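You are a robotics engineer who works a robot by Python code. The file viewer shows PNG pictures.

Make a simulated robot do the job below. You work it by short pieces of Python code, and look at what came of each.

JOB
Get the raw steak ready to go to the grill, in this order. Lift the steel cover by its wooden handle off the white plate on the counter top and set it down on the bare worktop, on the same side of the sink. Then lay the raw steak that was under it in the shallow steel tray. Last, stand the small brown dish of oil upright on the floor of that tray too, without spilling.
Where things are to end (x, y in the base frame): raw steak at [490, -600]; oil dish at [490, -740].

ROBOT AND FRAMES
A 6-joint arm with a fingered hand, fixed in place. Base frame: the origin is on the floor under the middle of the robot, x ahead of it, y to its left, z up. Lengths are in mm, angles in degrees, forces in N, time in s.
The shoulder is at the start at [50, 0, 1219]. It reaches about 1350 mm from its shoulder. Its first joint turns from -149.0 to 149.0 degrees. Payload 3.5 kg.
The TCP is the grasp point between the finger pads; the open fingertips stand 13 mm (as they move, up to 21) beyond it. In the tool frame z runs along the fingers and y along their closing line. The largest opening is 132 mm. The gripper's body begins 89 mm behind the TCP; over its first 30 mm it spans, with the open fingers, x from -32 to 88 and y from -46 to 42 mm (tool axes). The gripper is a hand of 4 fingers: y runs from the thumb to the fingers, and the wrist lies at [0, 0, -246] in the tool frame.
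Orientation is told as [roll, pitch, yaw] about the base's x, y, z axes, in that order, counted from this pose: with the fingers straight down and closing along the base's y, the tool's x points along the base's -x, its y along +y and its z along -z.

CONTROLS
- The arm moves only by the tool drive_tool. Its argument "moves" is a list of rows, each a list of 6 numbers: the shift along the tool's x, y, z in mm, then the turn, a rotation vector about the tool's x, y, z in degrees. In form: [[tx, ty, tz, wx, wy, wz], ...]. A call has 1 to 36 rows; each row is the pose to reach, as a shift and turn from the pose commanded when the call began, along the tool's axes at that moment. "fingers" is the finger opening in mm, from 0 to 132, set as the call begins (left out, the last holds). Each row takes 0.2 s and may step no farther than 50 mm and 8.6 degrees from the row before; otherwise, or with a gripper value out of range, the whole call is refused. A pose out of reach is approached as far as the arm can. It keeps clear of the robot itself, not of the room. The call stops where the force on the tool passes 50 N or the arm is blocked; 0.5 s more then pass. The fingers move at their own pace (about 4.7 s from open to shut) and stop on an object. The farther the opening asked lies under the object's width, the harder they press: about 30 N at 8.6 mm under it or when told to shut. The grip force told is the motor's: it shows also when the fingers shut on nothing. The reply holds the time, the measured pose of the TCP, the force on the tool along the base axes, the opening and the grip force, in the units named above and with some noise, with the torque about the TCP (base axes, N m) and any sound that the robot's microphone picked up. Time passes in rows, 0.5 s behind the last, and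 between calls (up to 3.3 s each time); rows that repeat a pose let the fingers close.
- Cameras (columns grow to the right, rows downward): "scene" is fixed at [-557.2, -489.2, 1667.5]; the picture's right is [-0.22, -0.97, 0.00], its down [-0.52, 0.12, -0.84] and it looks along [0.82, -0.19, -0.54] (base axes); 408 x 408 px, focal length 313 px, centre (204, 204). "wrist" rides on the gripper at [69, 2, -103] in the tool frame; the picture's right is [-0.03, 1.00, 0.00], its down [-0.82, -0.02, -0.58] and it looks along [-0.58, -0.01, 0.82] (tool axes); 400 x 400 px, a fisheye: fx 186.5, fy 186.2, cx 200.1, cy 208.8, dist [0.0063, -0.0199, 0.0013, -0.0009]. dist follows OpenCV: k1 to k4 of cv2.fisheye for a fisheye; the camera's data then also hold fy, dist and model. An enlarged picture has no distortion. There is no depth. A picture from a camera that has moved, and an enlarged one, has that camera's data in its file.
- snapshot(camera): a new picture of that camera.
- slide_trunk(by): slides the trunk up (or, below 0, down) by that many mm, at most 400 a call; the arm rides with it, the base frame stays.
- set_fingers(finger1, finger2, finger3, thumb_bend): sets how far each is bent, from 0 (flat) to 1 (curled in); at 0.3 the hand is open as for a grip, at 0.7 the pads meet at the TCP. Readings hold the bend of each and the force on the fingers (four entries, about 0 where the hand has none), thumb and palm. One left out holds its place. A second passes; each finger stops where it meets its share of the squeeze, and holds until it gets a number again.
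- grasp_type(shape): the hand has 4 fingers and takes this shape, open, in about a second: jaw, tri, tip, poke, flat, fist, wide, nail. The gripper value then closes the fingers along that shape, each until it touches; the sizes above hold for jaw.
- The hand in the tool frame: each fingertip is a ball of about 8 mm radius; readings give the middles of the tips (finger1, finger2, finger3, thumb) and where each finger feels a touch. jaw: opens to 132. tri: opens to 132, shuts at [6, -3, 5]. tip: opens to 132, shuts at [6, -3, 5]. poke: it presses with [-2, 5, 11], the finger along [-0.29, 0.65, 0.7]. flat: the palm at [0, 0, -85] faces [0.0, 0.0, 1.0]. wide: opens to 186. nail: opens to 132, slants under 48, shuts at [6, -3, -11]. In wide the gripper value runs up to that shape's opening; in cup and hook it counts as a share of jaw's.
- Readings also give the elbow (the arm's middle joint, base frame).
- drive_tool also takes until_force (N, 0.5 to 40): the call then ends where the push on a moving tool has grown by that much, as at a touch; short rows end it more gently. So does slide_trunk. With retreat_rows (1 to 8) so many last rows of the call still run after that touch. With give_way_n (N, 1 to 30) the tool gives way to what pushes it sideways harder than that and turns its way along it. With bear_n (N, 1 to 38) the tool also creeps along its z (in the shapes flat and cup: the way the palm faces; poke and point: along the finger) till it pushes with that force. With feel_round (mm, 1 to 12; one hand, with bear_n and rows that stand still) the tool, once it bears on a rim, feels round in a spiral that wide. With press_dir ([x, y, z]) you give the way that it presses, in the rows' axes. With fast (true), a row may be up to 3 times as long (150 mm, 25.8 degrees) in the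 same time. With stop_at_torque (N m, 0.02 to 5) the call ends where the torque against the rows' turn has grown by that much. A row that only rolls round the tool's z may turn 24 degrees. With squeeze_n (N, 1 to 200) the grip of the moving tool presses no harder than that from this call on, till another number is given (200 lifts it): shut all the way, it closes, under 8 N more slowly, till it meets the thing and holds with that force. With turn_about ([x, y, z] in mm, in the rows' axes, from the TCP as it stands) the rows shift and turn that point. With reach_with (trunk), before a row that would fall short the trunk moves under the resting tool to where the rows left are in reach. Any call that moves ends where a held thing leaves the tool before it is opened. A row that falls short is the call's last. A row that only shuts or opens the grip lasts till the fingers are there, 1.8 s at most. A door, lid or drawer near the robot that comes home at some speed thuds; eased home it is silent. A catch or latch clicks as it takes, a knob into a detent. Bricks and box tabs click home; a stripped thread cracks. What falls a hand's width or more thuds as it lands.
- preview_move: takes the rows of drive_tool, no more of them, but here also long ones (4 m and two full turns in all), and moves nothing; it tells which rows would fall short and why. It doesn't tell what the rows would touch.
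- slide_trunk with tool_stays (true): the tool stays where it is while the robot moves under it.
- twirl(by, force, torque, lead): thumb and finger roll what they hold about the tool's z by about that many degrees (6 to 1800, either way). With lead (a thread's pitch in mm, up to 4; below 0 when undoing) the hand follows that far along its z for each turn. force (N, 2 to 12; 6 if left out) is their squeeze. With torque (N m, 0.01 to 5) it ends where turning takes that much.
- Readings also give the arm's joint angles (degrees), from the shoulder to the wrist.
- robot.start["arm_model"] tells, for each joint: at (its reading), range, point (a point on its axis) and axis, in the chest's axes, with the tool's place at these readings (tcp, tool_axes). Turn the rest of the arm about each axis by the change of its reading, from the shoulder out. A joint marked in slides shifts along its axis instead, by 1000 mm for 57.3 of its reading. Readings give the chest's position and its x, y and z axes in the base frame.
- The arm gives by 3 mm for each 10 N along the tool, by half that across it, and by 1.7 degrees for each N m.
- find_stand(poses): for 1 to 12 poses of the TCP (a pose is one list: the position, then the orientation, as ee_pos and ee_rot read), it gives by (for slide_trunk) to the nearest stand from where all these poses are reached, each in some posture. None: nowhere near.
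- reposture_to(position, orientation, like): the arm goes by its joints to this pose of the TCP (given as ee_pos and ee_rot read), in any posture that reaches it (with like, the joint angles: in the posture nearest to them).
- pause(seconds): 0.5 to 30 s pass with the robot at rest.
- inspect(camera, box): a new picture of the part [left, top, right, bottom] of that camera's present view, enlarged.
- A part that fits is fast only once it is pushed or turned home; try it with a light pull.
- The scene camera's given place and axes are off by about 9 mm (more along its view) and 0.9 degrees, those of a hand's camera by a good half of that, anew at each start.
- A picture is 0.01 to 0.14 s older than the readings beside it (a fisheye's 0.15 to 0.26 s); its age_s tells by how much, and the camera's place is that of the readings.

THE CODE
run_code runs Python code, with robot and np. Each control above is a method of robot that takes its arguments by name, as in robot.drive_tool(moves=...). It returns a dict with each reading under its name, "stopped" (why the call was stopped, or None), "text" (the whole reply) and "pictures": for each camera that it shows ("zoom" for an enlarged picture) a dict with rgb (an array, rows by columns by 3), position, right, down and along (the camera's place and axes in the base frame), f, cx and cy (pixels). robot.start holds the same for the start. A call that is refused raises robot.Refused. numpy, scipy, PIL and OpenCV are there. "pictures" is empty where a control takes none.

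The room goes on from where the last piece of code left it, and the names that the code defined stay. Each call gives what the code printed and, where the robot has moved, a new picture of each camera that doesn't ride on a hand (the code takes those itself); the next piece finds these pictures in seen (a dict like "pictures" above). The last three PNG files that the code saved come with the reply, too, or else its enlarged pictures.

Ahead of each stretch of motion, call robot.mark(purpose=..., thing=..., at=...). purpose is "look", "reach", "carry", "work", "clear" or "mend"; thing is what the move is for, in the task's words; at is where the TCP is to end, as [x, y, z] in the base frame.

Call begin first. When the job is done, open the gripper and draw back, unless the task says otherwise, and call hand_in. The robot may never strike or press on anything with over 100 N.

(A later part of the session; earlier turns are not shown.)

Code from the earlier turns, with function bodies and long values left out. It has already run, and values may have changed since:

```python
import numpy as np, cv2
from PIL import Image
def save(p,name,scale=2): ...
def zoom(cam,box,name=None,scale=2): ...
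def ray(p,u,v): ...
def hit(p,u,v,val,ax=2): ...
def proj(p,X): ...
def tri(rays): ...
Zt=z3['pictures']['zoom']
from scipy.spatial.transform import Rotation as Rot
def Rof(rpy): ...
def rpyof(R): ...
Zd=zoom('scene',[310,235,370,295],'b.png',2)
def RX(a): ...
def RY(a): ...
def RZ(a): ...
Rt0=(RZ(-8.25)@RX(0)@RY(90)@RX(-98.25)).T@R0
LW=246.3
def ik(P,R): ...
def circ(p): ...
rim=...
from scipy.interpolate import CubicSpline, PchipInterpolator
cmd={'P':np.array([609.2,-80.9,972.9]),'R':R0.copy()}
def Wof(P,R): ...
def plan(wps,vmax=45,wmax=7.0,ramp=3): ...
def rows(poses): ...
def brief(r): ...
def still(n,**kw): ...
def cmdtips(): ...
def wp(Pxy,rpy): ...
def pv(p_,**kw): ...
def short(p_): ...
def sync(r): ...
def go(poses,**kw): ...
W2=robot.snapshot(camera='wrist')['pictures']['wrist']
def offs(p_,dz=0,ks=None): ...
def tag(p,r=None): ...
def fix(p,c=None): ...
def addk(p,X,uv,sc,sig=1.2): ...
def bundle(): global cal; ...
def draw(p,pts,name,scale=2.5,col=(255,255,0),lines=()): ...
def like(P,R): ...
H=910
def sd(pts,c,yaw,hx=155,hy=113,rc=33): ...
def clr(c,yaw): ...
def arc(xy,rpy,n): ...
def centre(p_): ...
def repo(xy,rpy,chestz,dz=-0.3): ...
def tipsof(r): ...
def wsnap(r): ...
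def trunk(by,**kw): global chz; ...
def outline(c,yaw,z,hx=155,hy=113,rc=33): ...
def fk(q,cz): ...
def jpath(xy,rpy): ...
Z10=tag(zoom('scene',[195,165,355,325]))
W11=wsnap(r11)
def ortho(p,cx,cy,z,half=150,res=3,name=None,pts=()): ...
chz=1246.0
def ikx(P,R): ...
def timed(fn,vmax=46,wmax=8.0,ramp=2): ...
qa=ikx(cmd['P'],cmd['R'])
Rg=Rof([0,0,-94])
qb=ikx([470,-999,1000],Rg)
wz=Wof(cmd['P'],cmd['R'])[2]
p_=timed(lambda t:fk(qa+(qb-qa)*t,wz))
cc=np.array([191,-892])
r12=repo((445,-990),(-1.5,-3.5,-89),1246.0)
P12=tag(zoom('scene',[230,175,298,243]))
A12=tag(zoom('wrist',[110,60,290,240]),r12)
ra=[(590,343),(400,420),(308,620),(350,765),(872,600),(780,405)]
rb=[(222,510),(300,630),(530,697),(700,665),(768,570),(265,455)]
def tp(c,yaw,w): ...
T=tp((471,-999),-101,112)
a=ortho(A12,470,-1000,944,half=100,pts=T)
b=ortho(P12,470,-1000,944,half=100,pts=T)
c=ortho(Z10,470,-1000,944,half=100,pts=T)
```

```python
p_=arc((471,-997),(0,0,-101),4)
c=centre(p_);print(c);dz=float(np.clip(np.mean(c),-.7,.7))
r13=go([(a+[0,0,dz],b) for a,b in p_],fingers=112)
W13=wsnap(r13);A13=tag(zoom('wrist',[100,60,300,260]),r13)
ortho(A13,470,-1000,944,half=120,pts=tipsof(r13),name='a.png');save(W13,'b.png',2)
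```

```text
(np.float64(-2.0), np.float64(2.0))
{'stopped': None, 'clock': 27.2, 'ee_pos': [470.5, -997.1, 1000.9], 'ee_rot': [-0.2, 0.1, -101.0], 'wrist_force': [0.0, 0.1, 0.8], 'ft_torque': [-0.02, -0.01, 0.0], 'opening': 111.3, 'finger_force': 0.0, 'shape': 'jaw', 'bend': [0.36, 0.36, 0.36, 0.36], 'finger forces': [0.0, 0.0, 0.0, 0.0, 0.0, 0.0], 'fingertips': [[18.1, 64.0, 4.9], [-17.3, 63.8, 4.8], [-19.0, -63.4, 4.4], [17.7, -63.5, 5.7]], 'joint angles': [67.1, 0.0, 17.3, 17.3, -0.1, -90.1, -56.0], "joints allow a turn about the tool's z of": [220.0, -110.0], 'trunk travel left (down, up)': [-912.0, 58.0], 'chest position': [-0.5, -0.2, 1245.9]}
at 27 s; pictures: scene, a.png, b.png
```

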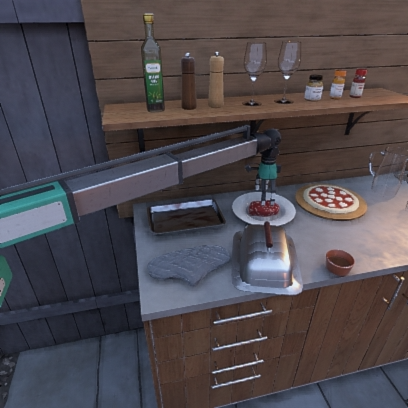

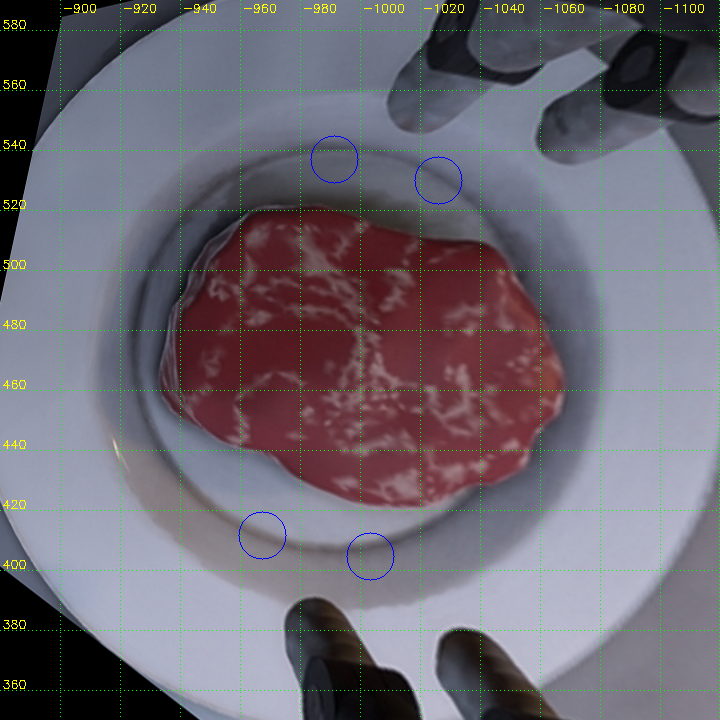

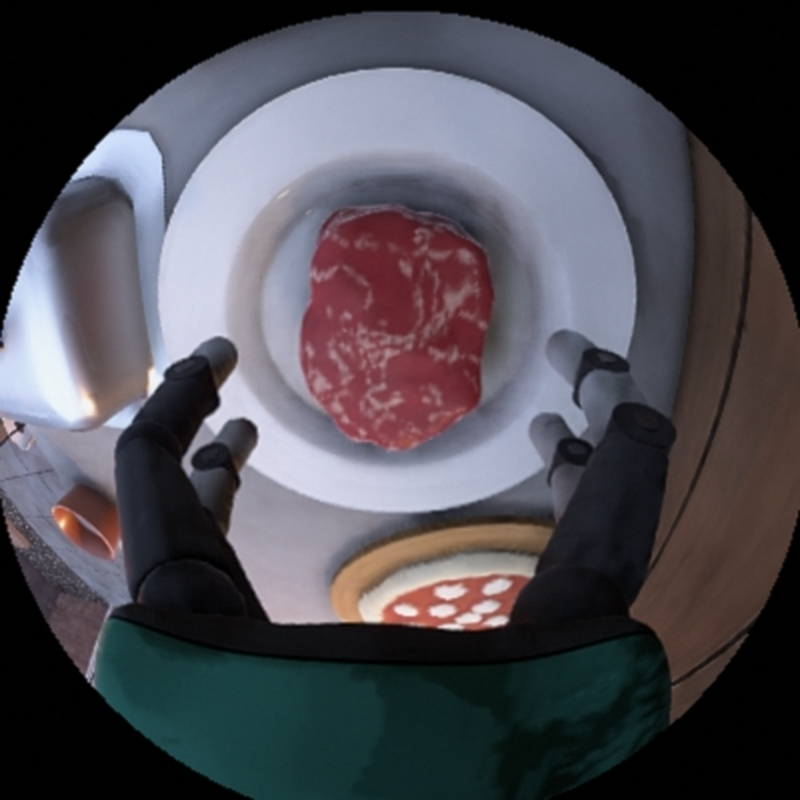

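```python
robot.mark(purpose='reach',thing='raw steak',at=[471,-997,936])
r14=trunk(-64)
if r14['stopped'] is None and np.linalg.norm(r14['wrist_force'])<4:
    r15=still(1,fingers=60,squeeze_n=12)
else: r15=r14
W15=wsnap(r15);P15=tag(zoom('scene',[230,175,298,243]))
save(W15,'a.png',2);draw(P15,tipsof(r15),'b.png',2)
```

```text
{'stopped': None, 'clock': 28.5, 'ee_pos': [470.7, -996.9, 935.9], 'ee_rot': [-0.1, 0.0, -100.9], 'wrist_force': [-0.8, -0.9, 0.1], 'ft_torque': [-0.05, 0.01, 0.02], 'opening': 111.4, 'finger_force': 0.1, 'shape': 'jaw', 'bend': [0.36, 0.36, 0.36, 0.36], 'finger forces': [0.0, 0.0, 0.1, 0.1, 0.0, 0.0], 'fingertips': [[18.1, 64.0, 4.9], [-17.3, 63.8, 4.8], [-19.0, -63.4, 4.4], [17.7, -63.5, 5.7]], 'joint angles': [67.1, 0.0, 17.3, 17.3, -0.1, -90.1, -56.1], 'trunk travel left (down, up)': [-848.0, 122.0], 'chest position': [0.2, 0.2, 1181.7]}
{'stopped': None, 'clock': 30.4, 'ee_pos': [470.7, -997.1, 935.7], 'ee_rot': [-0.2, 0.1, -100.9], 'wrist_force': [-0.4, 0.4, -0.8], 'mean force': [0.2, 0.03, -0.23], 'ft_torque': [0.06, 0.04, 0.02], 'opening': 61.7, 'finger_force': 10.8, 'shape': 'jaw', 'bend': [0.53, 0.53, 0.49, 0.5], 'finger forces': [0.1, 0.0, 0.0, 0.0, 0.0, 0.0], 'fingertips': [[18.6, 36.1, 5.6], [-17.9, 36.0, 4.3], [-17.5, -42.6, 4.9], [18.0, -39.9, 5.1]], 'joint angles': [67.1, 0.0, 17.3, 17.3, -0.1, -90.1, -56.1], "joints allow a turn about the tool's z of": [220.0, -110.0], 'trunk travel left (down, up)': [-848.0, 122.0], 'chest position': [0.4, -0.2, 1181.8]}
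at 30 s; pictures: scene, a.png, b.png
```

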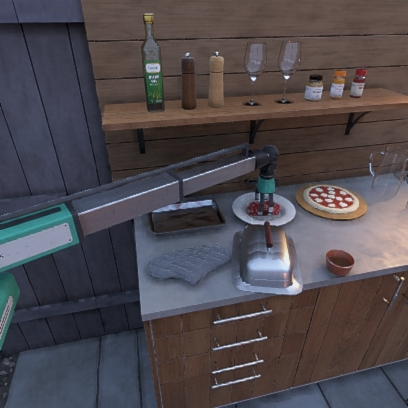

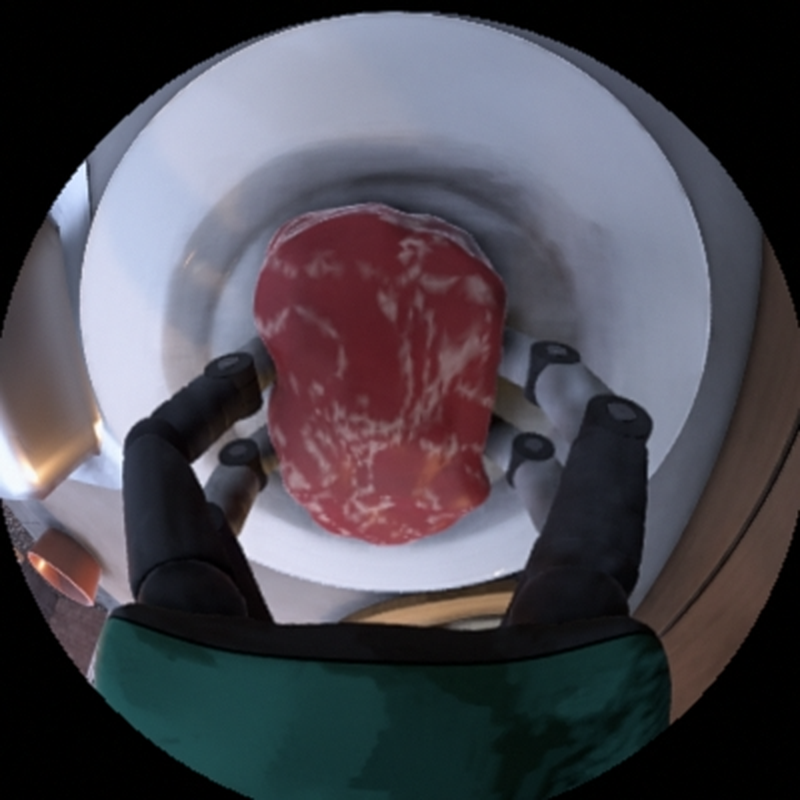

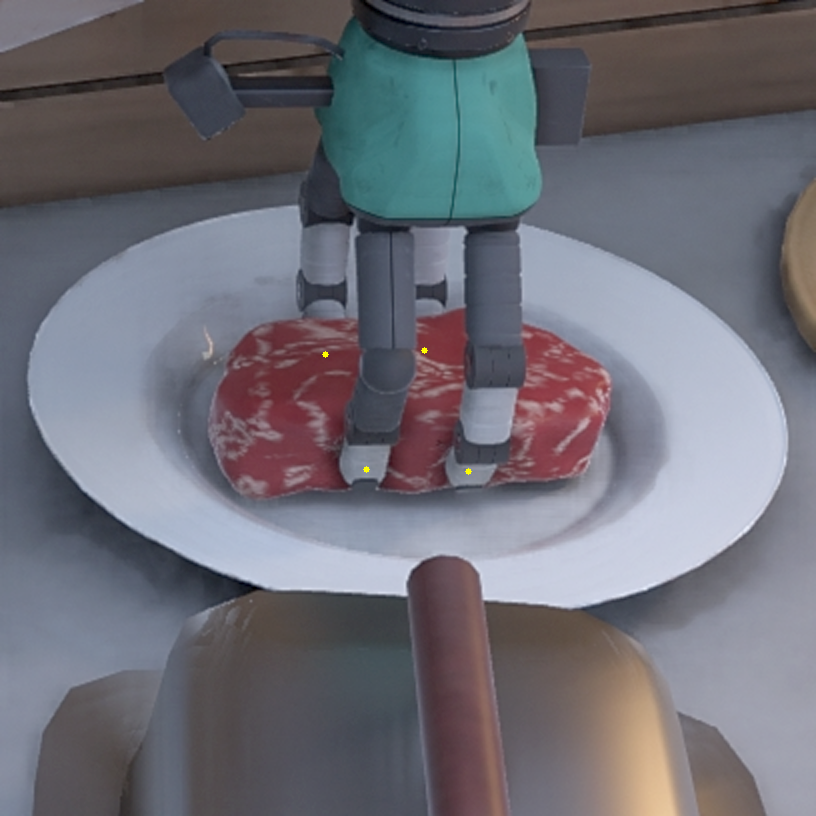

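```python
robot.mark(purpose='carry',thing='raw steak',at=[490,-600,931])
r16=trunk(60)
W16=wsnap(r16);P16=tag(zoom('scene',[226,160,306,240]))
save(W16,'a.png',2);draw(P16,tipsof(r16),'b.png',2)
mx=jpath((490,-600),(0,0,-95))
```

```text
{'stopped': None, 'clock': 31.7, 'ee_pos': [470.7, -997.2, 996.1], 'ee_rot': [-0.1, 0.1, -100.9], 'wrist_force': [-0.6, -0.1, -4.3], 'ft_torque': [0.03, 0.0, 0.0], 'opening': 57.3, 'finger_force': 3.6, 'shape': 'jaw', 'bend': [0.54, 0.54, 0.51, 0.52], 'finger forces': [0.0, 0.0, 0.0, 0.0, 0.1, 0.0], 'fingertips': [[18.3, 34.8, 4.7], [-18.6, 35.6, 6.0], [-18.3, -39.9, 6.3], [17.6, -37.9, 5.1]], 'joint angles': [67.1, 0.0, 17.3, 17.3, -0.1, -90.1, -56.0], 'trunk travel left (down, up)': [-908.0, 62.0], 'chest position': [0.9, 0.0, 1243.3]}
[ 67.1   0.   17.2  17.2   0.  -90.  -56.1] [ 53.7   0.    7.6   7.6  -0.  -90.  -48.7]
[ 471.  -996.7  997. ] [   0.    0. -101.] 0.0
[ 485.6 -928.6  997. ] [   0.    0. -100.] 0.0
[ 495.6 -860.8  997. ] [  0.   0. -99.] 0.0
[ 501.  -793.8  997. ] [  0.   0. -98.] 0.0
[ 501.8 -727.8  997. ] [  0.   0. -97.] 0.0
[ 498.3 -663.   997. ] [  0.   0. -96.] 0.0
[ 490.5 -599.6  997. ] [  0.   0. -95.] 0.0
at 32 s; pictures: scene, a.png, b.png
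```

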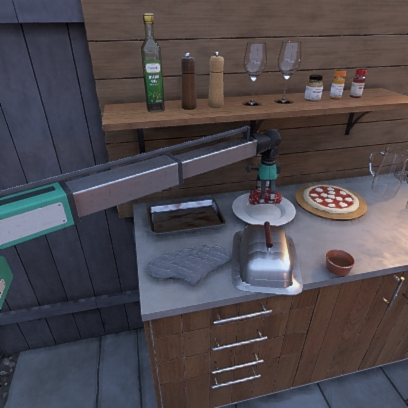

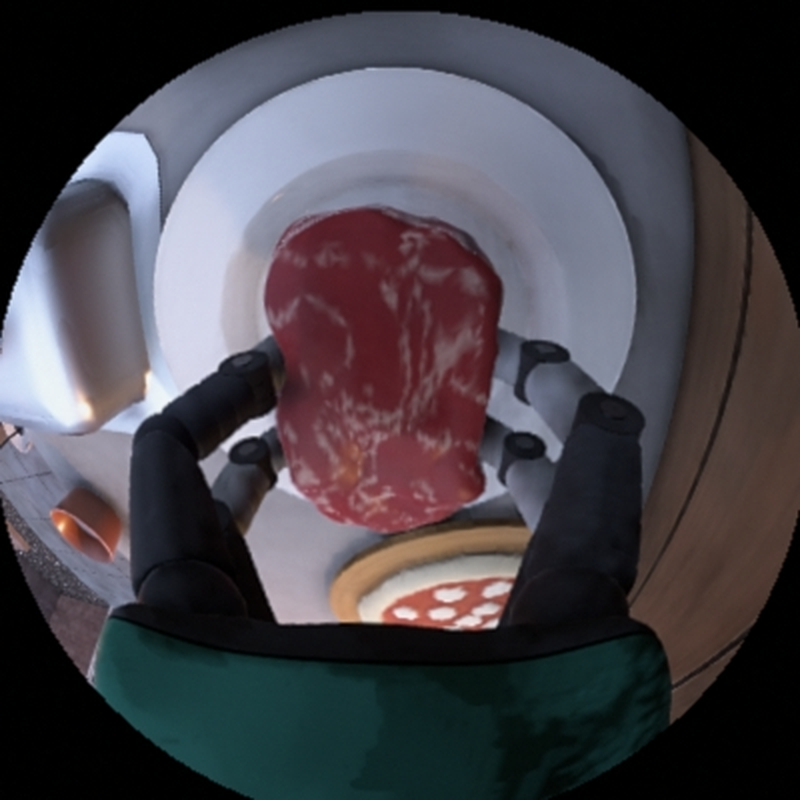

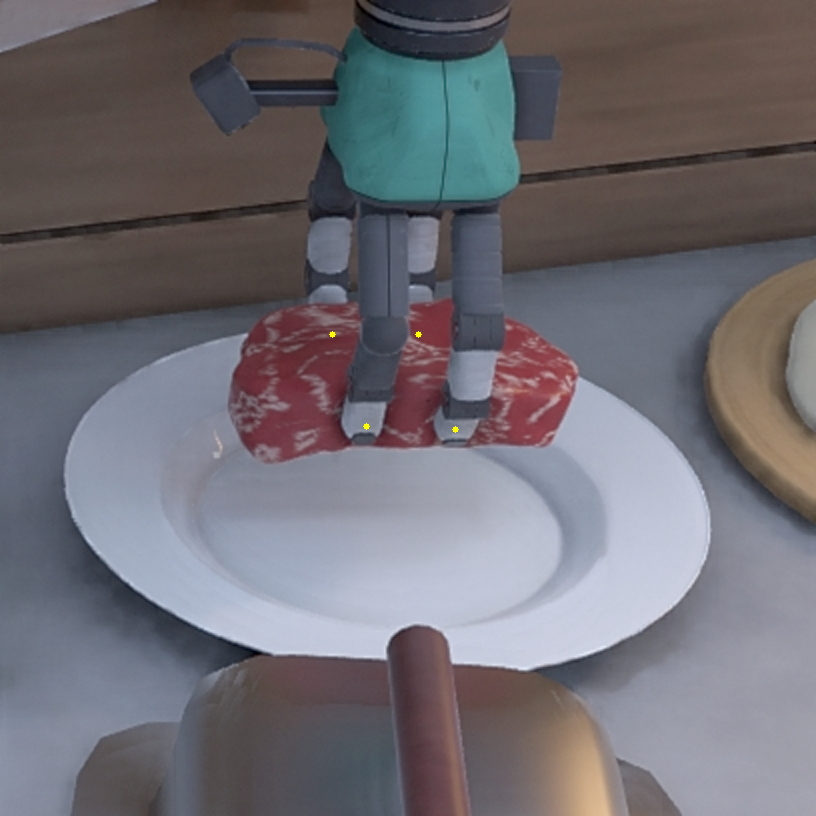

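```python
print('floor',np.array([hit(fix(W2),u/2.5,v/2.5,913) for u,v in [(903,655),(541,450),(546,240),(965,560),(700,555),(810,605)]]))
print('floor scene',np.array([hit(fix(Zt),u,v,913) for u,v in [(46,176),(294,146),(57,250),(328,215)]]))
a=ortho(W2,490,-660,913,half=170,res=2);b=ortho(Zt,490,-660,913,half=170,res=2)
Image.fromarray((255*(np.hstack([a,b])/255.)**0.6).astype(np.uint8)).save('a.png')
ortho(W16,470,-1000,1003,half=100,res=3,pts=tipsof(r16),name='b.png');
```

```text
floor [[ 569.7 -527.3  913. ]
 [ 566.7 -795.6  913. ]
 [ 420.5 -794.1  913. ]
 [ 507.  -526.1  913. ]
 [ 582.1 -661.1  913. ]
 [ 573.9 -589.2  913. ]]
floor scene [[ 573.3 -524.7  913. ]
 [ 570.5 -795.9  913. ]
 [ 441.5 -524.   913. ]
 [ 437.6 -797.7  913. ]]
at 32 s; pictures: a.png, b.png
```

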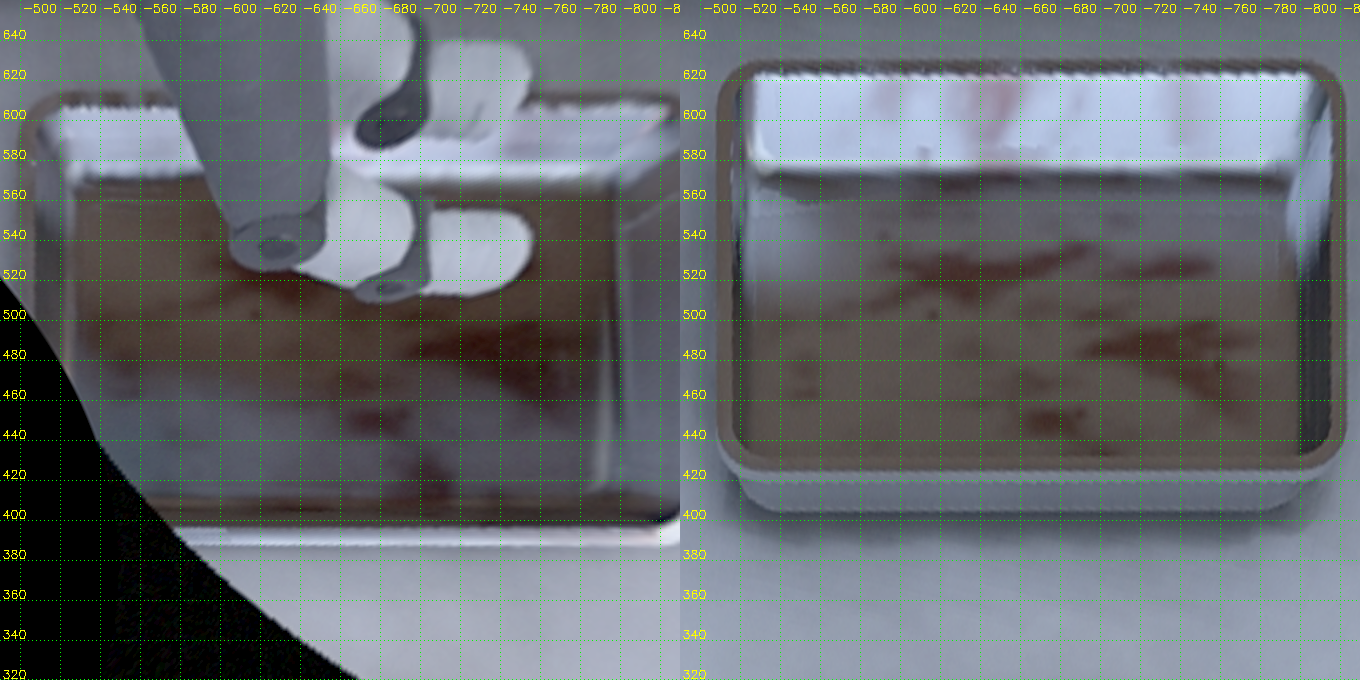

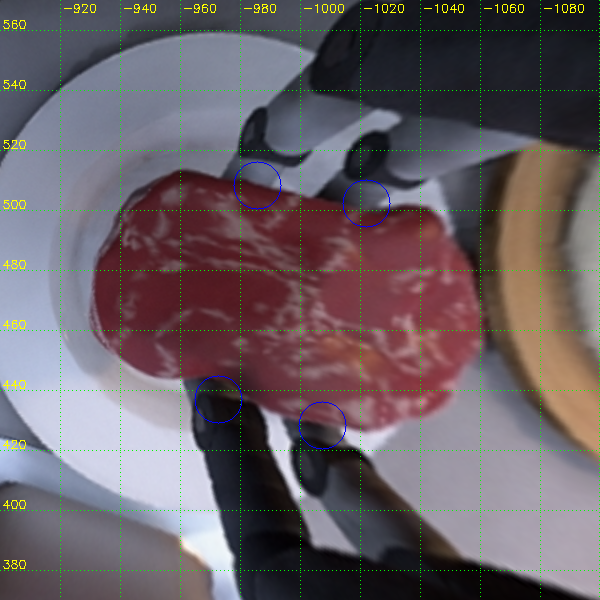

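```python
def line(xy,rpy=None,**kw):
    P0,R0_=cmd['P'].copy(),cmd['R'].copy();wz=Wof(P0,R0_)[2]
    a=np.r_[P0[:2],rpyof(R0_)];b=np.r_[xy,rpy if rpy is not None else a[2:]]
    def fn(t):
        v=a+(b-a)*t;R=Rof(v[2:]);return np.array([v[0],v[1],wz+LW*R[2,2]]),R
    return timed(fn,**kw)
p_=line((490,-603),vmax=46,ramp=3)
c=centre(p_);print(len(p_),c)
r17=go(p_,fingers=54)
W17=wsnap(r17);P17=tag(zoom('scene',[135,150,235,250]))
save(W17,'a.png',2);draw(P17,tipsof(r17),'b.png',2)
```

```text
12 (np.float64(-0.5), np.float64(1.5))
{'stopped': None, 'clock': 35.0, 'ee_pos': [489.2, -602.2, 997.6], 'ee_rot': [-0.1, 0.0, -100.9], 'wrist_force': [-0.7, -0.3, -3.8], 'ft_torque': [-0.02, 0.02, -0.03], 'opening': 59.3, 'finger_force': 11.7, 'shape': 'jaw', 'bend': [0.53, 0.53, 0.5, 0.52], 'finger forces': [0.1, 0.1, 0.0, 0.0, 0.0, 0.0], 'fingertips': [[18.5, 36.9, 6.3], [-18.0, 36.1, 6.0], [-18.4, -40.9, 6.6], [18.0, -38.0, 4.9]], 'joint angles': [53.9, 0.0, 7.6, 7.6, -0.1, -90.1, -42.8], "joints allow a turn about the tool's z of": [210.0, -130.0], 'trunk travel left (down, up)': [-908.0, 62.0], 'chest position': [0.9, 0.3, 1243.5]}
at 35 s; pictures: scene, a.png, b.png
```

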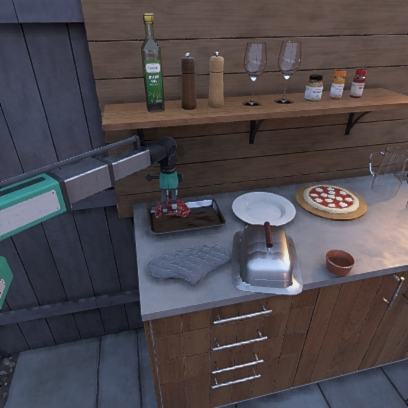

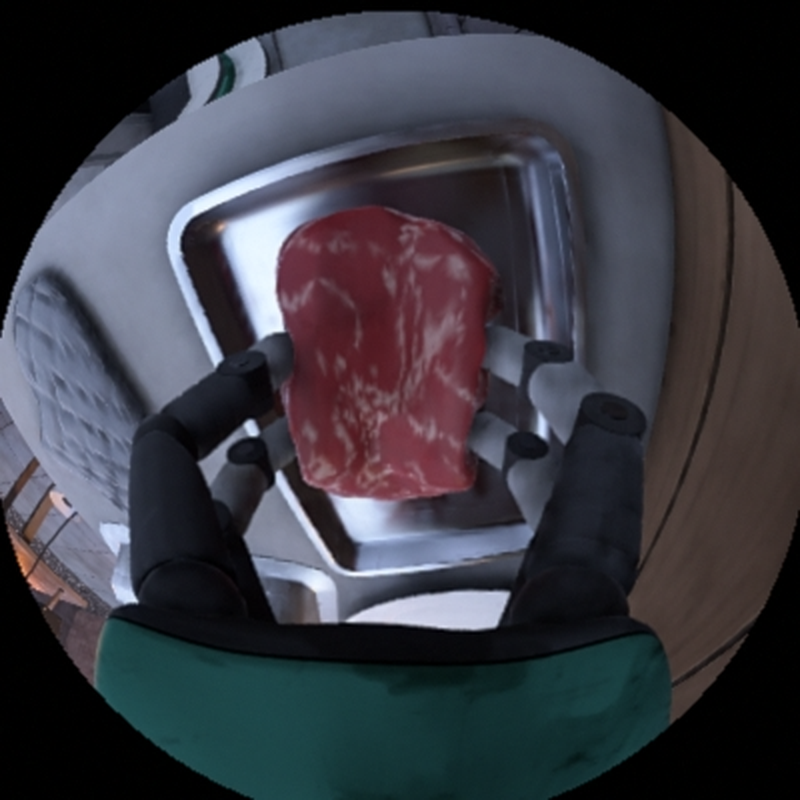

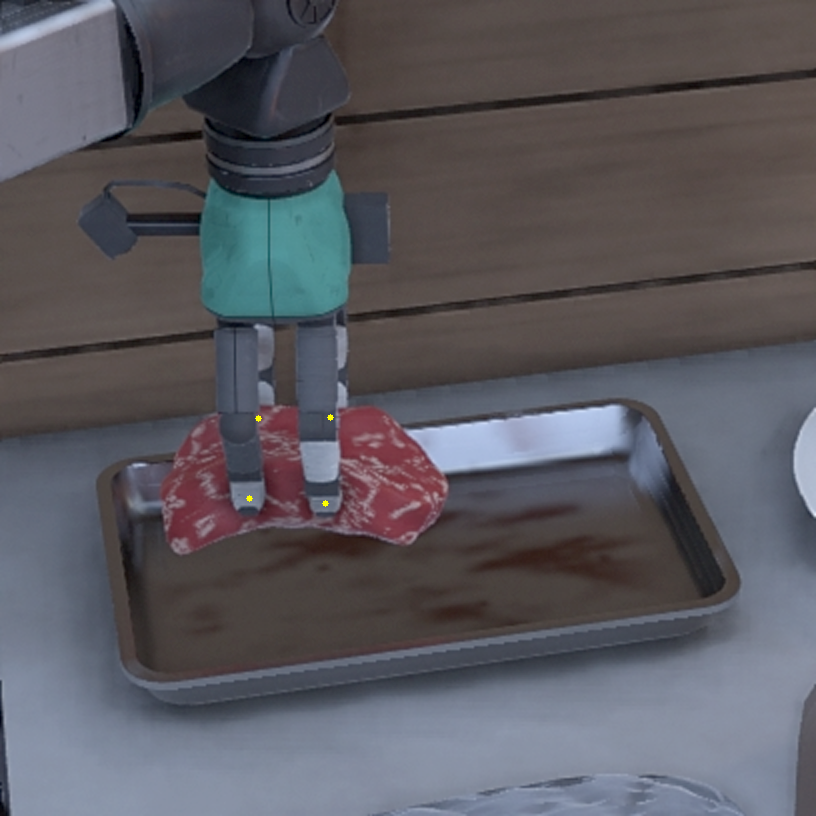

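```python
r18=trunk(-60)
W18=wsnap(r18);P18=tag(zoom('scene',[135,150,235,250]))
save(W18,'a.png',2);draw(P18,tipsof(r18),'b.png',2)
```

```text
{'stopped': 'the held thing left the tool; the commanded pose is now the measured one', 'clock': 36.6, 'ee_pos': [489.3, -602.4, 995.8], 'ee_rot': [-0.1, 0.0, -100.9], 'wrist_force': [0.0, -0.5, 0.3], 'ft_torque': [0.01, 0.0, 0.01], 'opening': 53.9, 'finger_force': 0.0, 'shape': 'jaw', 'bend': [0.54, 0.54, 0.54, 0.54], 'finger forces': [0.0, 0.0, 0.0, 0.0, 0.1, 0.1], 'fingertips': [[18.5, 34.7, 4.7], [-18.4, 33.9, 4.8], [-17.8, -34.6, 5.4], [18.8, -35.2, 5.0]], 'joint angles': [53.9, 0.0, 7.6, 7.6, -0.1, -90.1, -42.9], 'trunk travel left (down, up)': [-908.0, 62.0], 'chest position': [0.2, -0.0, 1243.8]}
at 37 s; pictures: scene, a.png, b.png
```

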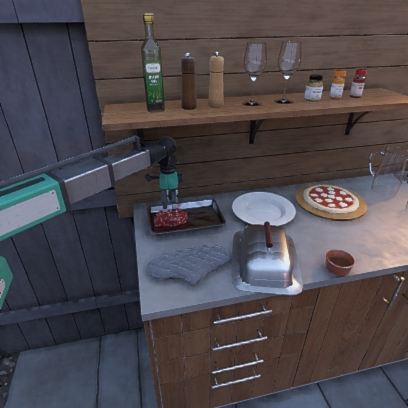

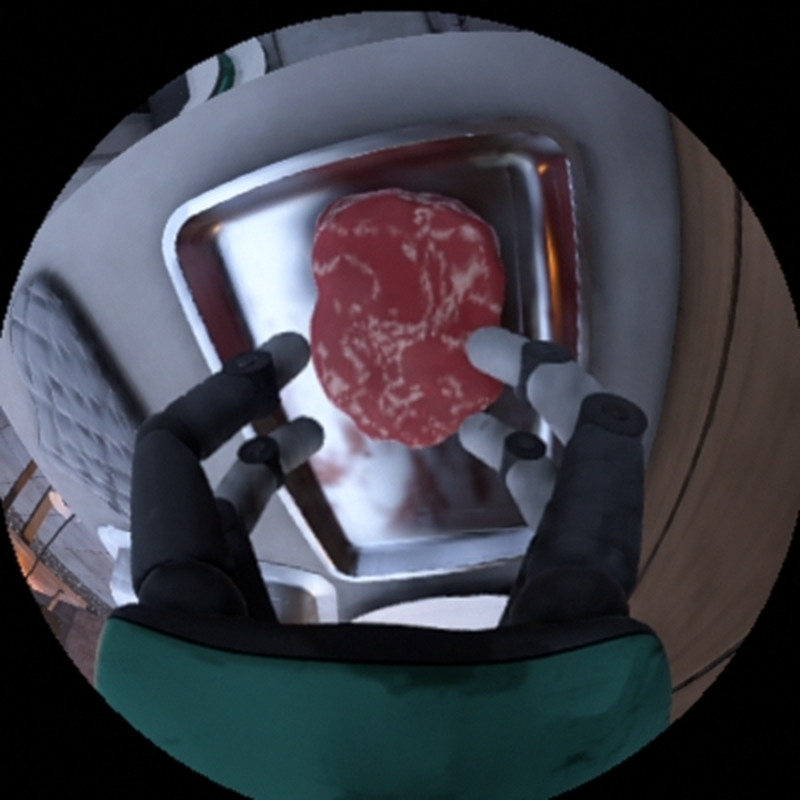

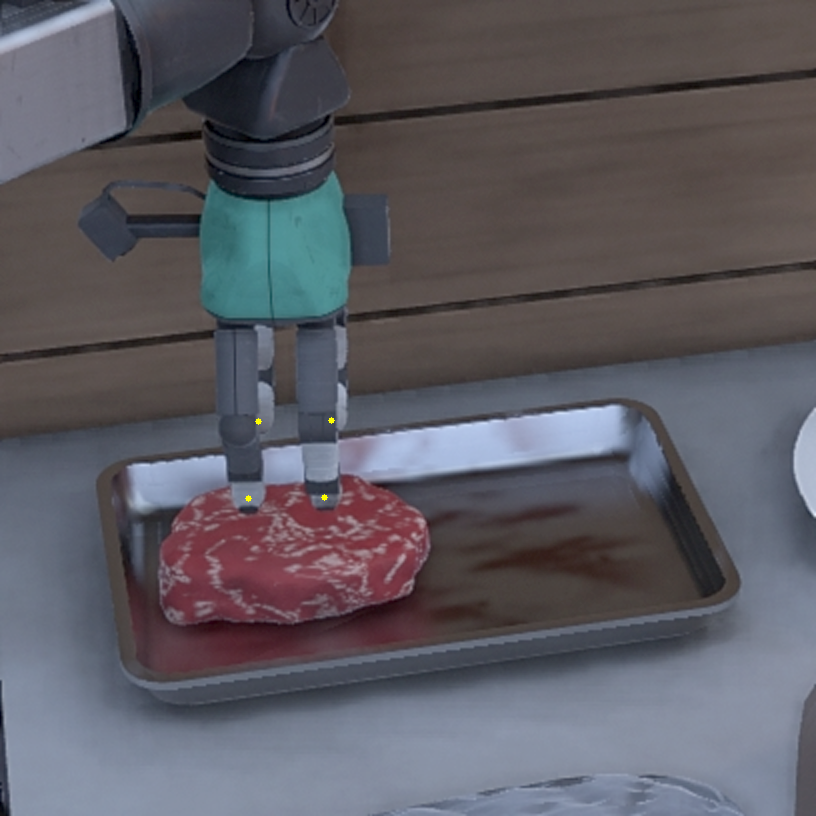

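```python
sync(r18);chz=1243.5
im=ortho(W18,490,-620,939,half=130,res=3,name='a.png').astype(float)
m=((im[...,0]>1.25*im[...,2])&(im[...,0]>95)).astype(np.uint8);m=cv2.morphologyEx(m,cv2.MORPH_CLOSE,np.ones((21,21),np.uint8))
n,lab,st,cen=cv2.connectedComponentsWithStats(m);k=1+st[1:,4].argmax();print('steak',620-cen[k][1]/3,-490-cen[k][0]/3,'y from',-490-st[k,0]/3,-490-(st[k,0]+st[k,2])/3)
def ring(c,r_,z): return np.array([[c[0]+r_*np.cos(a),c[1]+r_*np.sin(a),z] for a in np.linspace(0,2*np.pi,40)])
wr=[(446,241),(432,258),(429,285),(436,315),(455,336),(470,330),(480,300),(476,265),(462,245)]
for hh in (40,44,48): print(hh,circ(np.array([hit(fix(Zd),u/2,v/2,H+hh)[:2] for u,v in rim]))[:2],circ(np.array([hit(fix(W11),u/2.5,v/2.5,H+hh)[:2] for u,v in wr]))[:2])
def curve(wps,**kw):
    wz=Wof(cmd['P'],cmd['R'])[2];pts=np.array([np.r_[cmd['P'][:2],rpyof(cmd['R'])]]+[list(w) for w in wps],float)
    t=np.r_[0,np.cumsum(np.linalg.norm(np.diff(pts[:,:2],axis=0),axis=1))];t/=t[-1]
    a=CubicSpline(t,pts[:,:2],bc_type='natural');b=PchipInterpolator(t,pts[:,2:])
    def fn(x):
        R=Rof(b(x));return np.array([*a(x),wz+LW*R[2,2]]),R
    return timed(fn,**kw)
print(Rof([0,-8,-90])[:,2])
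p_=curve([(455,-880,0,-2,-98),(330,-1060,0,-7,-94),(95,-1120,0,-8,-90)],vmax=48,ramp=2)
def cover_clear(P_,R_,w):
    T=P_+np.array([[18,w,5],[-18,w,5],[18,-w,5],[-18,-w,5]])@R_.T
    return sd(T[:,:2],cc,-19,128,86,30).min().round()-8
for P_,R_ in p_: print(P_,rpyof(R_),ik(P_,R_)['rad'],cover_clear(P_,R_,70))
print(centre(p_),offs([(cmd['P'],cmd['R'])]*20,ks=range(0,20,2)))
```

```text
steak 495.4029086557822 -603.8135760281355 y from -536.0 -675.0
40 (array([   98.6, -1123.5]), np.float64(46.3)) (array([   88.6, -1123.1]), np.float64(46.3))
44 (array([   94.9, -1120.1]), np.float64(46.0)) (array([   90.1, -1116. ]), np.float64(45.5))
48 (array([   91.2, -1116.6]), np.float64(45.8)) (array([   91.6, -1109. ]), np.float64(44.6))
[ 0.  -0.1 -1. ]
[ 489.  -618.   995.8] [  -0.1   -0.  -100.8] 758 236.0
[ 488.3 -649.2  995.8] [  -0.1   -0.1 -100.6] 783 207.0
[ 486.5 -696.   995.8] [  -0.1   -0.3 -100.2] 821 166.0
[ 483.1 -742.7  995.8] [ -0.   -0.6 -99.7] 858 126.0
[ 477.2 -789.1  995.8] [ -0.   -1.  -99.2] 894 90.0
[ 468.  -835.   995.9] [ -0.   -1.5 -98.6] 929 60.0
[ 455.  -879.9  995.9] [ -0.  -2. -98.] 961 45.0
[ 437.8 -923.4  996.1] [  0.   -2.8 -97.3] 991 35.0
[ 416.1 -964.9  996.4] [  0.   -4.  -96.5] 1017 28.0
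[  389.6 -1003.4   996.9] [  0.   -5.4 -95.6] 1038 16.0
[  357.9 -1037.8   997.4] [  0.   -6.5 -94.7] 1057 7.0
[  320.6 -1066.    997.7] [  0.   -7.1 -93.8] 1071 31.0
[  278.6 -1086.5   997.8] [  0.   -7.4 -93. ] 1080 64.0
[  233.9 -1100.4   998. ] [  0.   -7.6 -92.2] 1084 78.0
[  188.  -1109.4   998.1] [  0.   -7.8 -91.4] 1085 79.0
[  141.6 -1115.4   998.2] [  0.   -8.  -90.7] 1085 95.0
[  110.5 -1118.5   998.2] [  0.   -8.  -90.2] 1086 108.0
[   95.  -1120.    998.2] [  0.  -8. -90.] 1087 114.0
None [-0.2 -0.2  0.2 -0.2 -0.2 -0.2 -1.5 -1.8 -0.8  0.8]
at 37 s; pictures: scene, a.png
```

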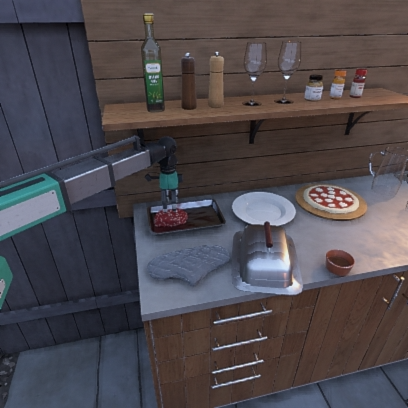

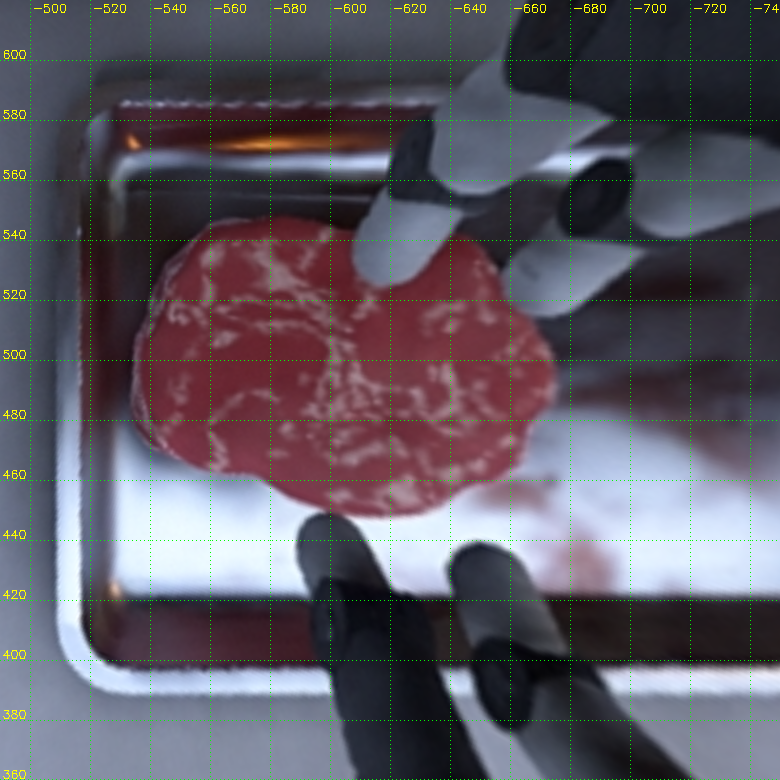

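```python
p_=curve([(465,-885,0,-2,-98),(345,-1072,0,-9,-94),(95,-1120,0,-9,-90)],vmax=48,ramp=2)
print(len(p_),[ik(*q)['rad'] for q in p_],[int(cover_clear(*q,66)) for q in p_])
for dz in np.arange(-3,3.1,0.5): print(dz,pv([(a+[0,0,dz],b) for a,b in p_])[:150])
def fitoffs(p_):
    base=[];out=[]
    for k,(a,b) in enumerate(p_):
        up=[short(base+[(a+[0,0,d],b)]) for d in np.arange(-7,7.1,0.5)]
        ok=[d for d,x in zip(np.arange(-7,7.1,0.5),up) if x is None]
        if not ok: print('no',k);break
        out.append((min(ok),max(ok)));base.append((a+[0,0,np.mean(out[-1])],b))
    return np.array(out)
o=fitoffs(p_);print(o.T)
```

```text
19 [758, 783, 820, 857, 893, 928, 961, 991, 1017, 1038, 1056, 1071, 1083, 1089, 1089, 1087, 1084, 1083, 1082] [237, 211, 172, 135, 102, 76, 61, 54, 50, 42, 29, 32, 53, 81, 87, 87, 100, 110, 115]
-3.0 would fall short: row 1, 3, 4, 5, 6, 7, 8, 9, 10, 11, 12 (row 1: the arm can't take that pose from this posture; short by 7.0 mm and 0.0 degrees; no c
-2.5 would fall short: row 3, 4, 5, 6, 7, 8, 9, 10, 11, 12 (row 3: the arm can't take that pose from this posture; short by 22.0 mm and 0.0 degrees; no cle
-2.0 would fall short: row 3, 5, 6, 7, 8, 9, 10, 11 (row 3: the arm can't take that pose from this posture; short by 11.0 mm and 0.0 degrees; no clear post
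-1.5 would fall short: row 5, 6, 7, 9 (row 5: the arm can't take that pose from this posture; short by 35.0 mm and 0.0 degrees; no clear posture reaches th
-1.0 would fall short: row 5, 6, 7, 16 (row 5: the arm can't take that pose from this posture; short by 23.0 mm and 0.0 degrees; another posture of the arm
-0.5 would fall short: row 16, 17, 18 (row 16: the arm is stretched; short by 35.0 mm and 1.0 degrees; another posture of the arm reaches the last pose; wi
0.0 would fall short: row 16, 17, 18, 19 (row 16: the arm is stretched; short by 46.0 mm and 1.0 degrees; another posture of the arm reaches the last pose
0.5 would fall short: row 14, 15, 16, 17, 18, 19 (row 14: the arm is stretched; short by 22.0 mm and 0.0 degrees; another posture of the arm reaches the l
1.0 would fall short: row 14, 15, 16, 17, 18, 19 (row 14: the arm is stretched; short by 33.0 mm and 1.0 degrees; another posture of the arm reaches the l
1.5 would fall short: row 14, 15, 16, 17, 18, 19 (row 14: the arm is stretched; short by 44.0 mm and 1.0 degrees; another posture of the arm reaches the l
2.0 would fall short: row 2, 13, 14, 15, 16, 17, 18, 19 (row 2: the arm can't take that pose from this posture; short by 21.0 mm and 0.0 degrees; no clear
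2.5 would fall short: row 1, 2, 13, 14, 15, 16, 17, 18, 19 (row 1: the arm can't take that pose from this posture; short by 8.0 mm and 0.0 degrees; no cle
3.0 would fall short: row 1, 2, 4, 12, 13, 14, 15, 16, 17, 18, 19 (row 1: the arm can't take that pose from this posture; short by 8.0 mm and 0.0 degrees;
[[-2.5 -3.  -1.5 -2.  -0.5 -0.5 -1.  -1.5 -1.  -1.5 -1.5 -2.  -3.  -5.
  -4.5 -6.5 -5.5 -5.  -4.5]
 [ 2.   1.5  3.   2.5  4.   4.   3.5  3.   3.5  3.   3.   2.5  1.5  0.
   0.  -1.5 -1.  -0.5  0. ]]
at 37 s; pictures: scene
```

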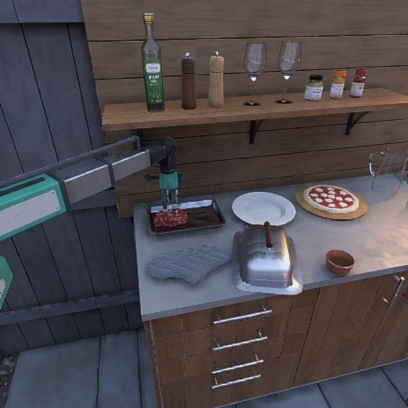

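```python
legs=[((455,-1020),(0,-8,-96)),((125,-1119),(0,-9,-90))]
q=ikx(cmd['P'],cmd['R']);worst=999
for xy,rpy in legs:
    R_=Rof(rpy);q2=ikx([*xy,chz+LW*R_[2,2]],R_);print(q2)
    cl=[int(cover_clear(*fk(q+(q2-q)*t,chz),45)) for t in np.linspace(0,1,12)];print(cl);worst=min(worst,*cl);q=q2
assert worst>25
robot.mark(purpose='reach',thing='small brown dish of oil',at=[93,-1119,938])
for xy,rpy in legs:
    r19=repo(xy,rpy,chz)
    if r19['stopped']: break
W19=wsnap(r19);A19=tag(zoom('wrist',[90,70,250,230]),r19);P19=tag(zoom('scene',[300,205,390,295]))
save(A19,'a.png',2.5);draw(P19,tipsof(r19),'b.png',2);ortho(A19,100,-1120,954,half=90,res=4,name='c.png');
```

```text
[ 67.5   0.   16.8  16.8  -3.8 -83.  -61.3]
[257, 227, 198, 171, 146, 125, 109, 101, 100, 101, 105, 108]
[ 86.    0.   17.3  17.3  -0.6 -81.  -86. ]
[108, 85, 63, 47, 39, 43, 57, 69, 71, 82, 97, 111]
aim [  455.  -1020.    999.3]
{'stopped': None, 'clock': 38.6, 'ee_pos': [454.9, -1021.6, 998.0], 'ee_rot': [0.0, -7.9, -95.9], 'wrist_force': [0.8, -0.6, 0.3], 'ft_torque': [-0.01, 0.01, -0.02], 'opening': 53.9, 'finger_force': 0.0, 'shape': 'jaw', 'bend': [0.54, 0.54, 0.54, 0.54], 'finger forces': [0.0, 0.0, 0.1, 0.0, 0.1, 0.0], 'fingertips': [[18.5, 34.7, 4.7], [-18.4, 33.9, 4.8], [-17.8, -34.6, 5.4], [18.8, -35.2, 5.0]], 'joint angles': [67.5, 0.0, 16.8, 16.8, -3.9, -83.1, -61.4], 'trunk travel left (down, up)': [-908.0, 62.0], 'chest position': [0.2, -0.1, 1243.3]}
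aim [  125.  -1119.    999.9]
{'stopped': None, 'clock': 40.4, 'ee_pos': [123.9, -1119.7, 999.1], 'ee_rot': [0.2, -8.8, -90.2], 'wrist_force': [0.1, 0.3, -0.6], 'ft_torque': [-0.01, -0.04, 0.0], 'opening': 53.9, 'finger_force': 0.0, 'shape': 'jaw', 'bend': [0.54, 0.54, 0.54, 0.54], 'finger forces': [0.0, 0.0, 0.0, 0.1, 0.0, 0.0], 'fingertips': [[18.5, 34.7, 4.7], [-18.4, 33.9, 4.8], [-17.8, -34.6, 5.4], [18.8, -35.2, 5.0]], 'joint angles': [86.1, 0.0, 17.3, 17.3, -0.5, -81.2, -85.9], 'trunk travel left (down, up)': [-908.0, 62.0], 'chest position': [0.3, -0.1, 1243.4]}
at 40 s; pictures: scene, a.png, b.png, c.png
```

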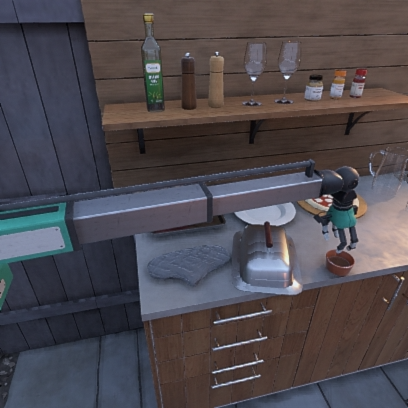

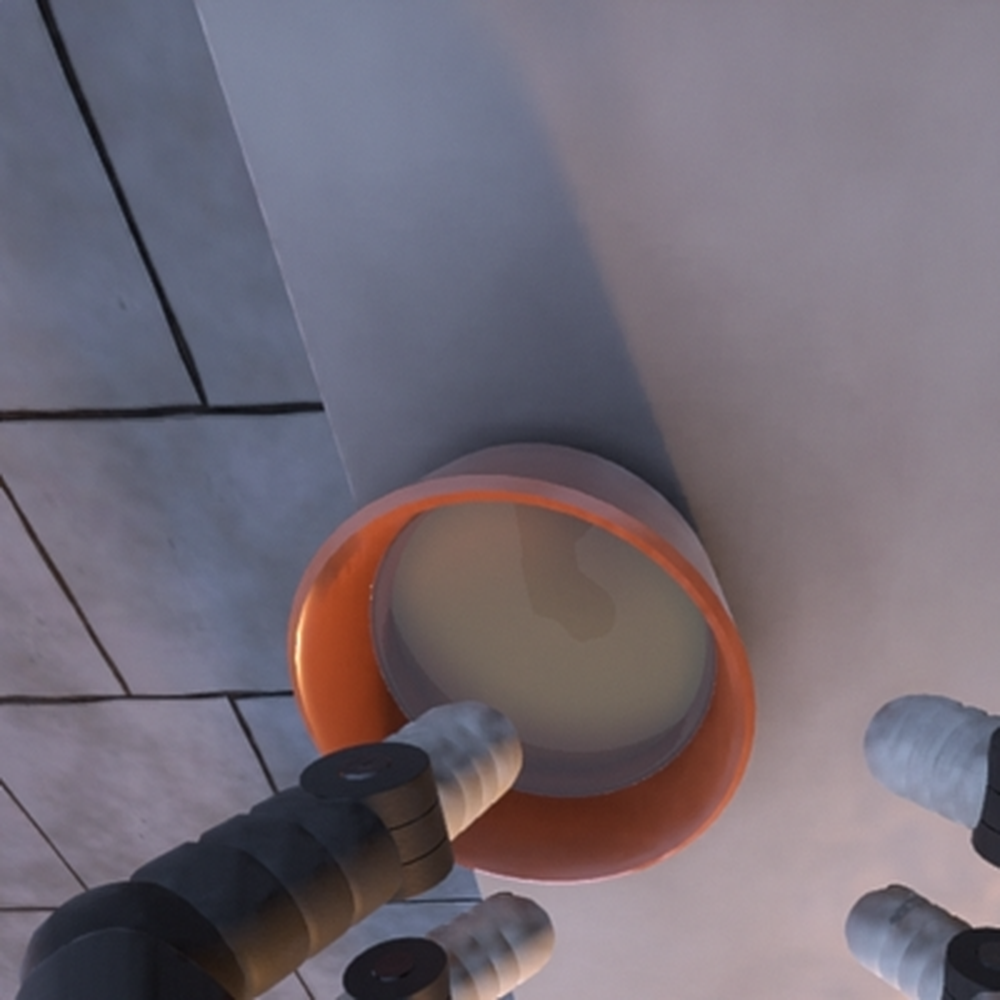

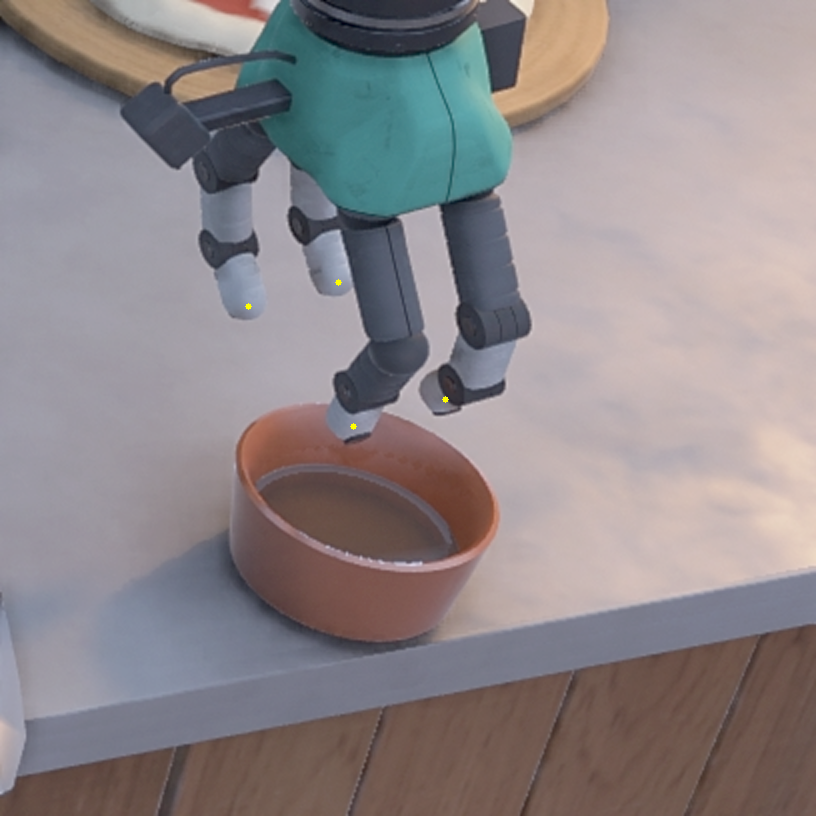

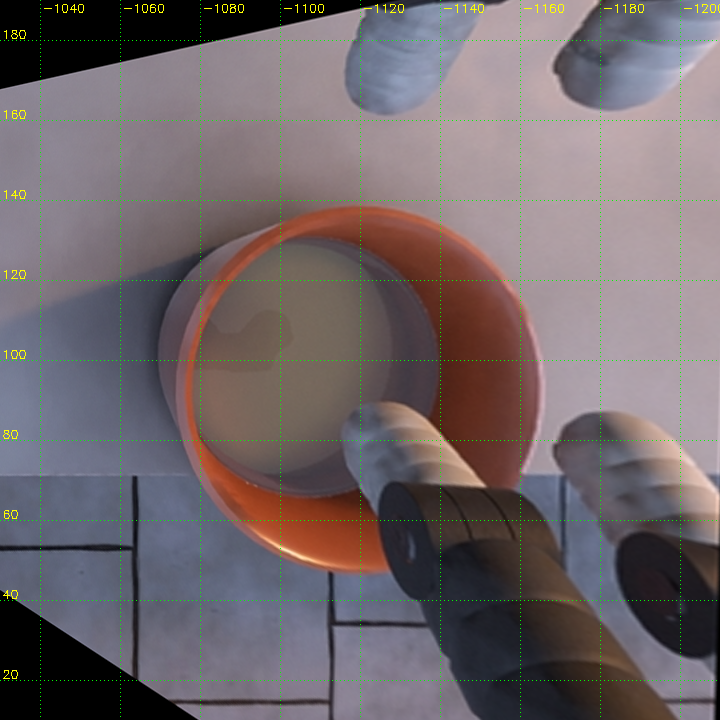

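```python
p_=arc((93.3,-1119.2),(0,-9,-90),4)
c=centre(p_);print(c)
r20=go(p_,fingers=112)
assert abs(r20['ee_pos'][0]-93.3)<3 and r20['opening']>105
r21=trunk(938-r20['ee_pos'][2])
W21=wsnap(r21);P21=tag(zoom('scene',[300,205,390,295]))
save(W21,'a.png',2);draw(P21,tipsof(r21),'b.png',2);print(tipsof(r21))
```

```text
(np.float64(-2.0), np.float64(2.0))
{'stopped': None, 'clock': 41.7, 'ee_pos': [93.0, -1118.7, 998.6], 'ee_rot': [0.1, -8.8, -90.2], 'wrist_force': [-0.4, -0.6, 0.5], 'ft_torque': [0.01, -0.01, 0.01], 'opening': 110.8, 'finger_force': 0.0, 'shape': 'jaw', 'bend': [0.36, 0.36, 0.36, 0.37], 'finger forces': [0.1, 0.0, 0.0, 0.0, 0.1, 0.0], 'fingertips': [[18.5, 63.8, 4.9], [-17.7, 64.5, 6.1], [-18.3, -63.0, 5.0], [19.5, -63.6, 4.7]], 'joint angles': [87.7, 0.0, 17.3, 17.3, -0.3, -81.2, -87.5], "joints allow a turn about the tool's z of": [260.0, -80.0], 'trunk travel left (down, up)': [-908.0, 62.0], 'chest position': [0.4, -0.1, 1243.4]}
{'stopped': None, 'clock': 43.0, 'ee_pos': [92.9, -1118.8, 938.9], 'ee_rot': [0.1, -8.8, -90.2], 'wrist_force': [-1.2, 1.0, 0.2], 'ft_torque': [-0.05, 0.0, 0.0], 'opening': 110.8, 'finger_force': 0.0, 'shape': 'jaw', 'bend': [0.36, 0.36, 0.36, 0.37], 'finger forces': [0.0, 0.0, 0.0, 0.0, 0.0, 0.0], 'fingertips': [[18.5, 63.8, 4.9], [-17.7, 64.5, 6.1], [-18.3, -63.0, 5.0], [19.5, -63.6, 4.7]], 'joint angles': [87.7, 0.0, 17.3, 17.3, -0.4, -81.2, -87.5], 'trunk travel left (down, up)': [-847.0, 123.0], 'chest position': [-0.0, 0.5, 1180.9]}
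[[  156.8 -1101.5   931.3]
 [  157.3 -1137.4   935.7]
 [   29.8 -1137.4   936.6]
 [   29.4 -1100.    931.2]]
at 43 s; pictures: scene, a.png, b.png
```

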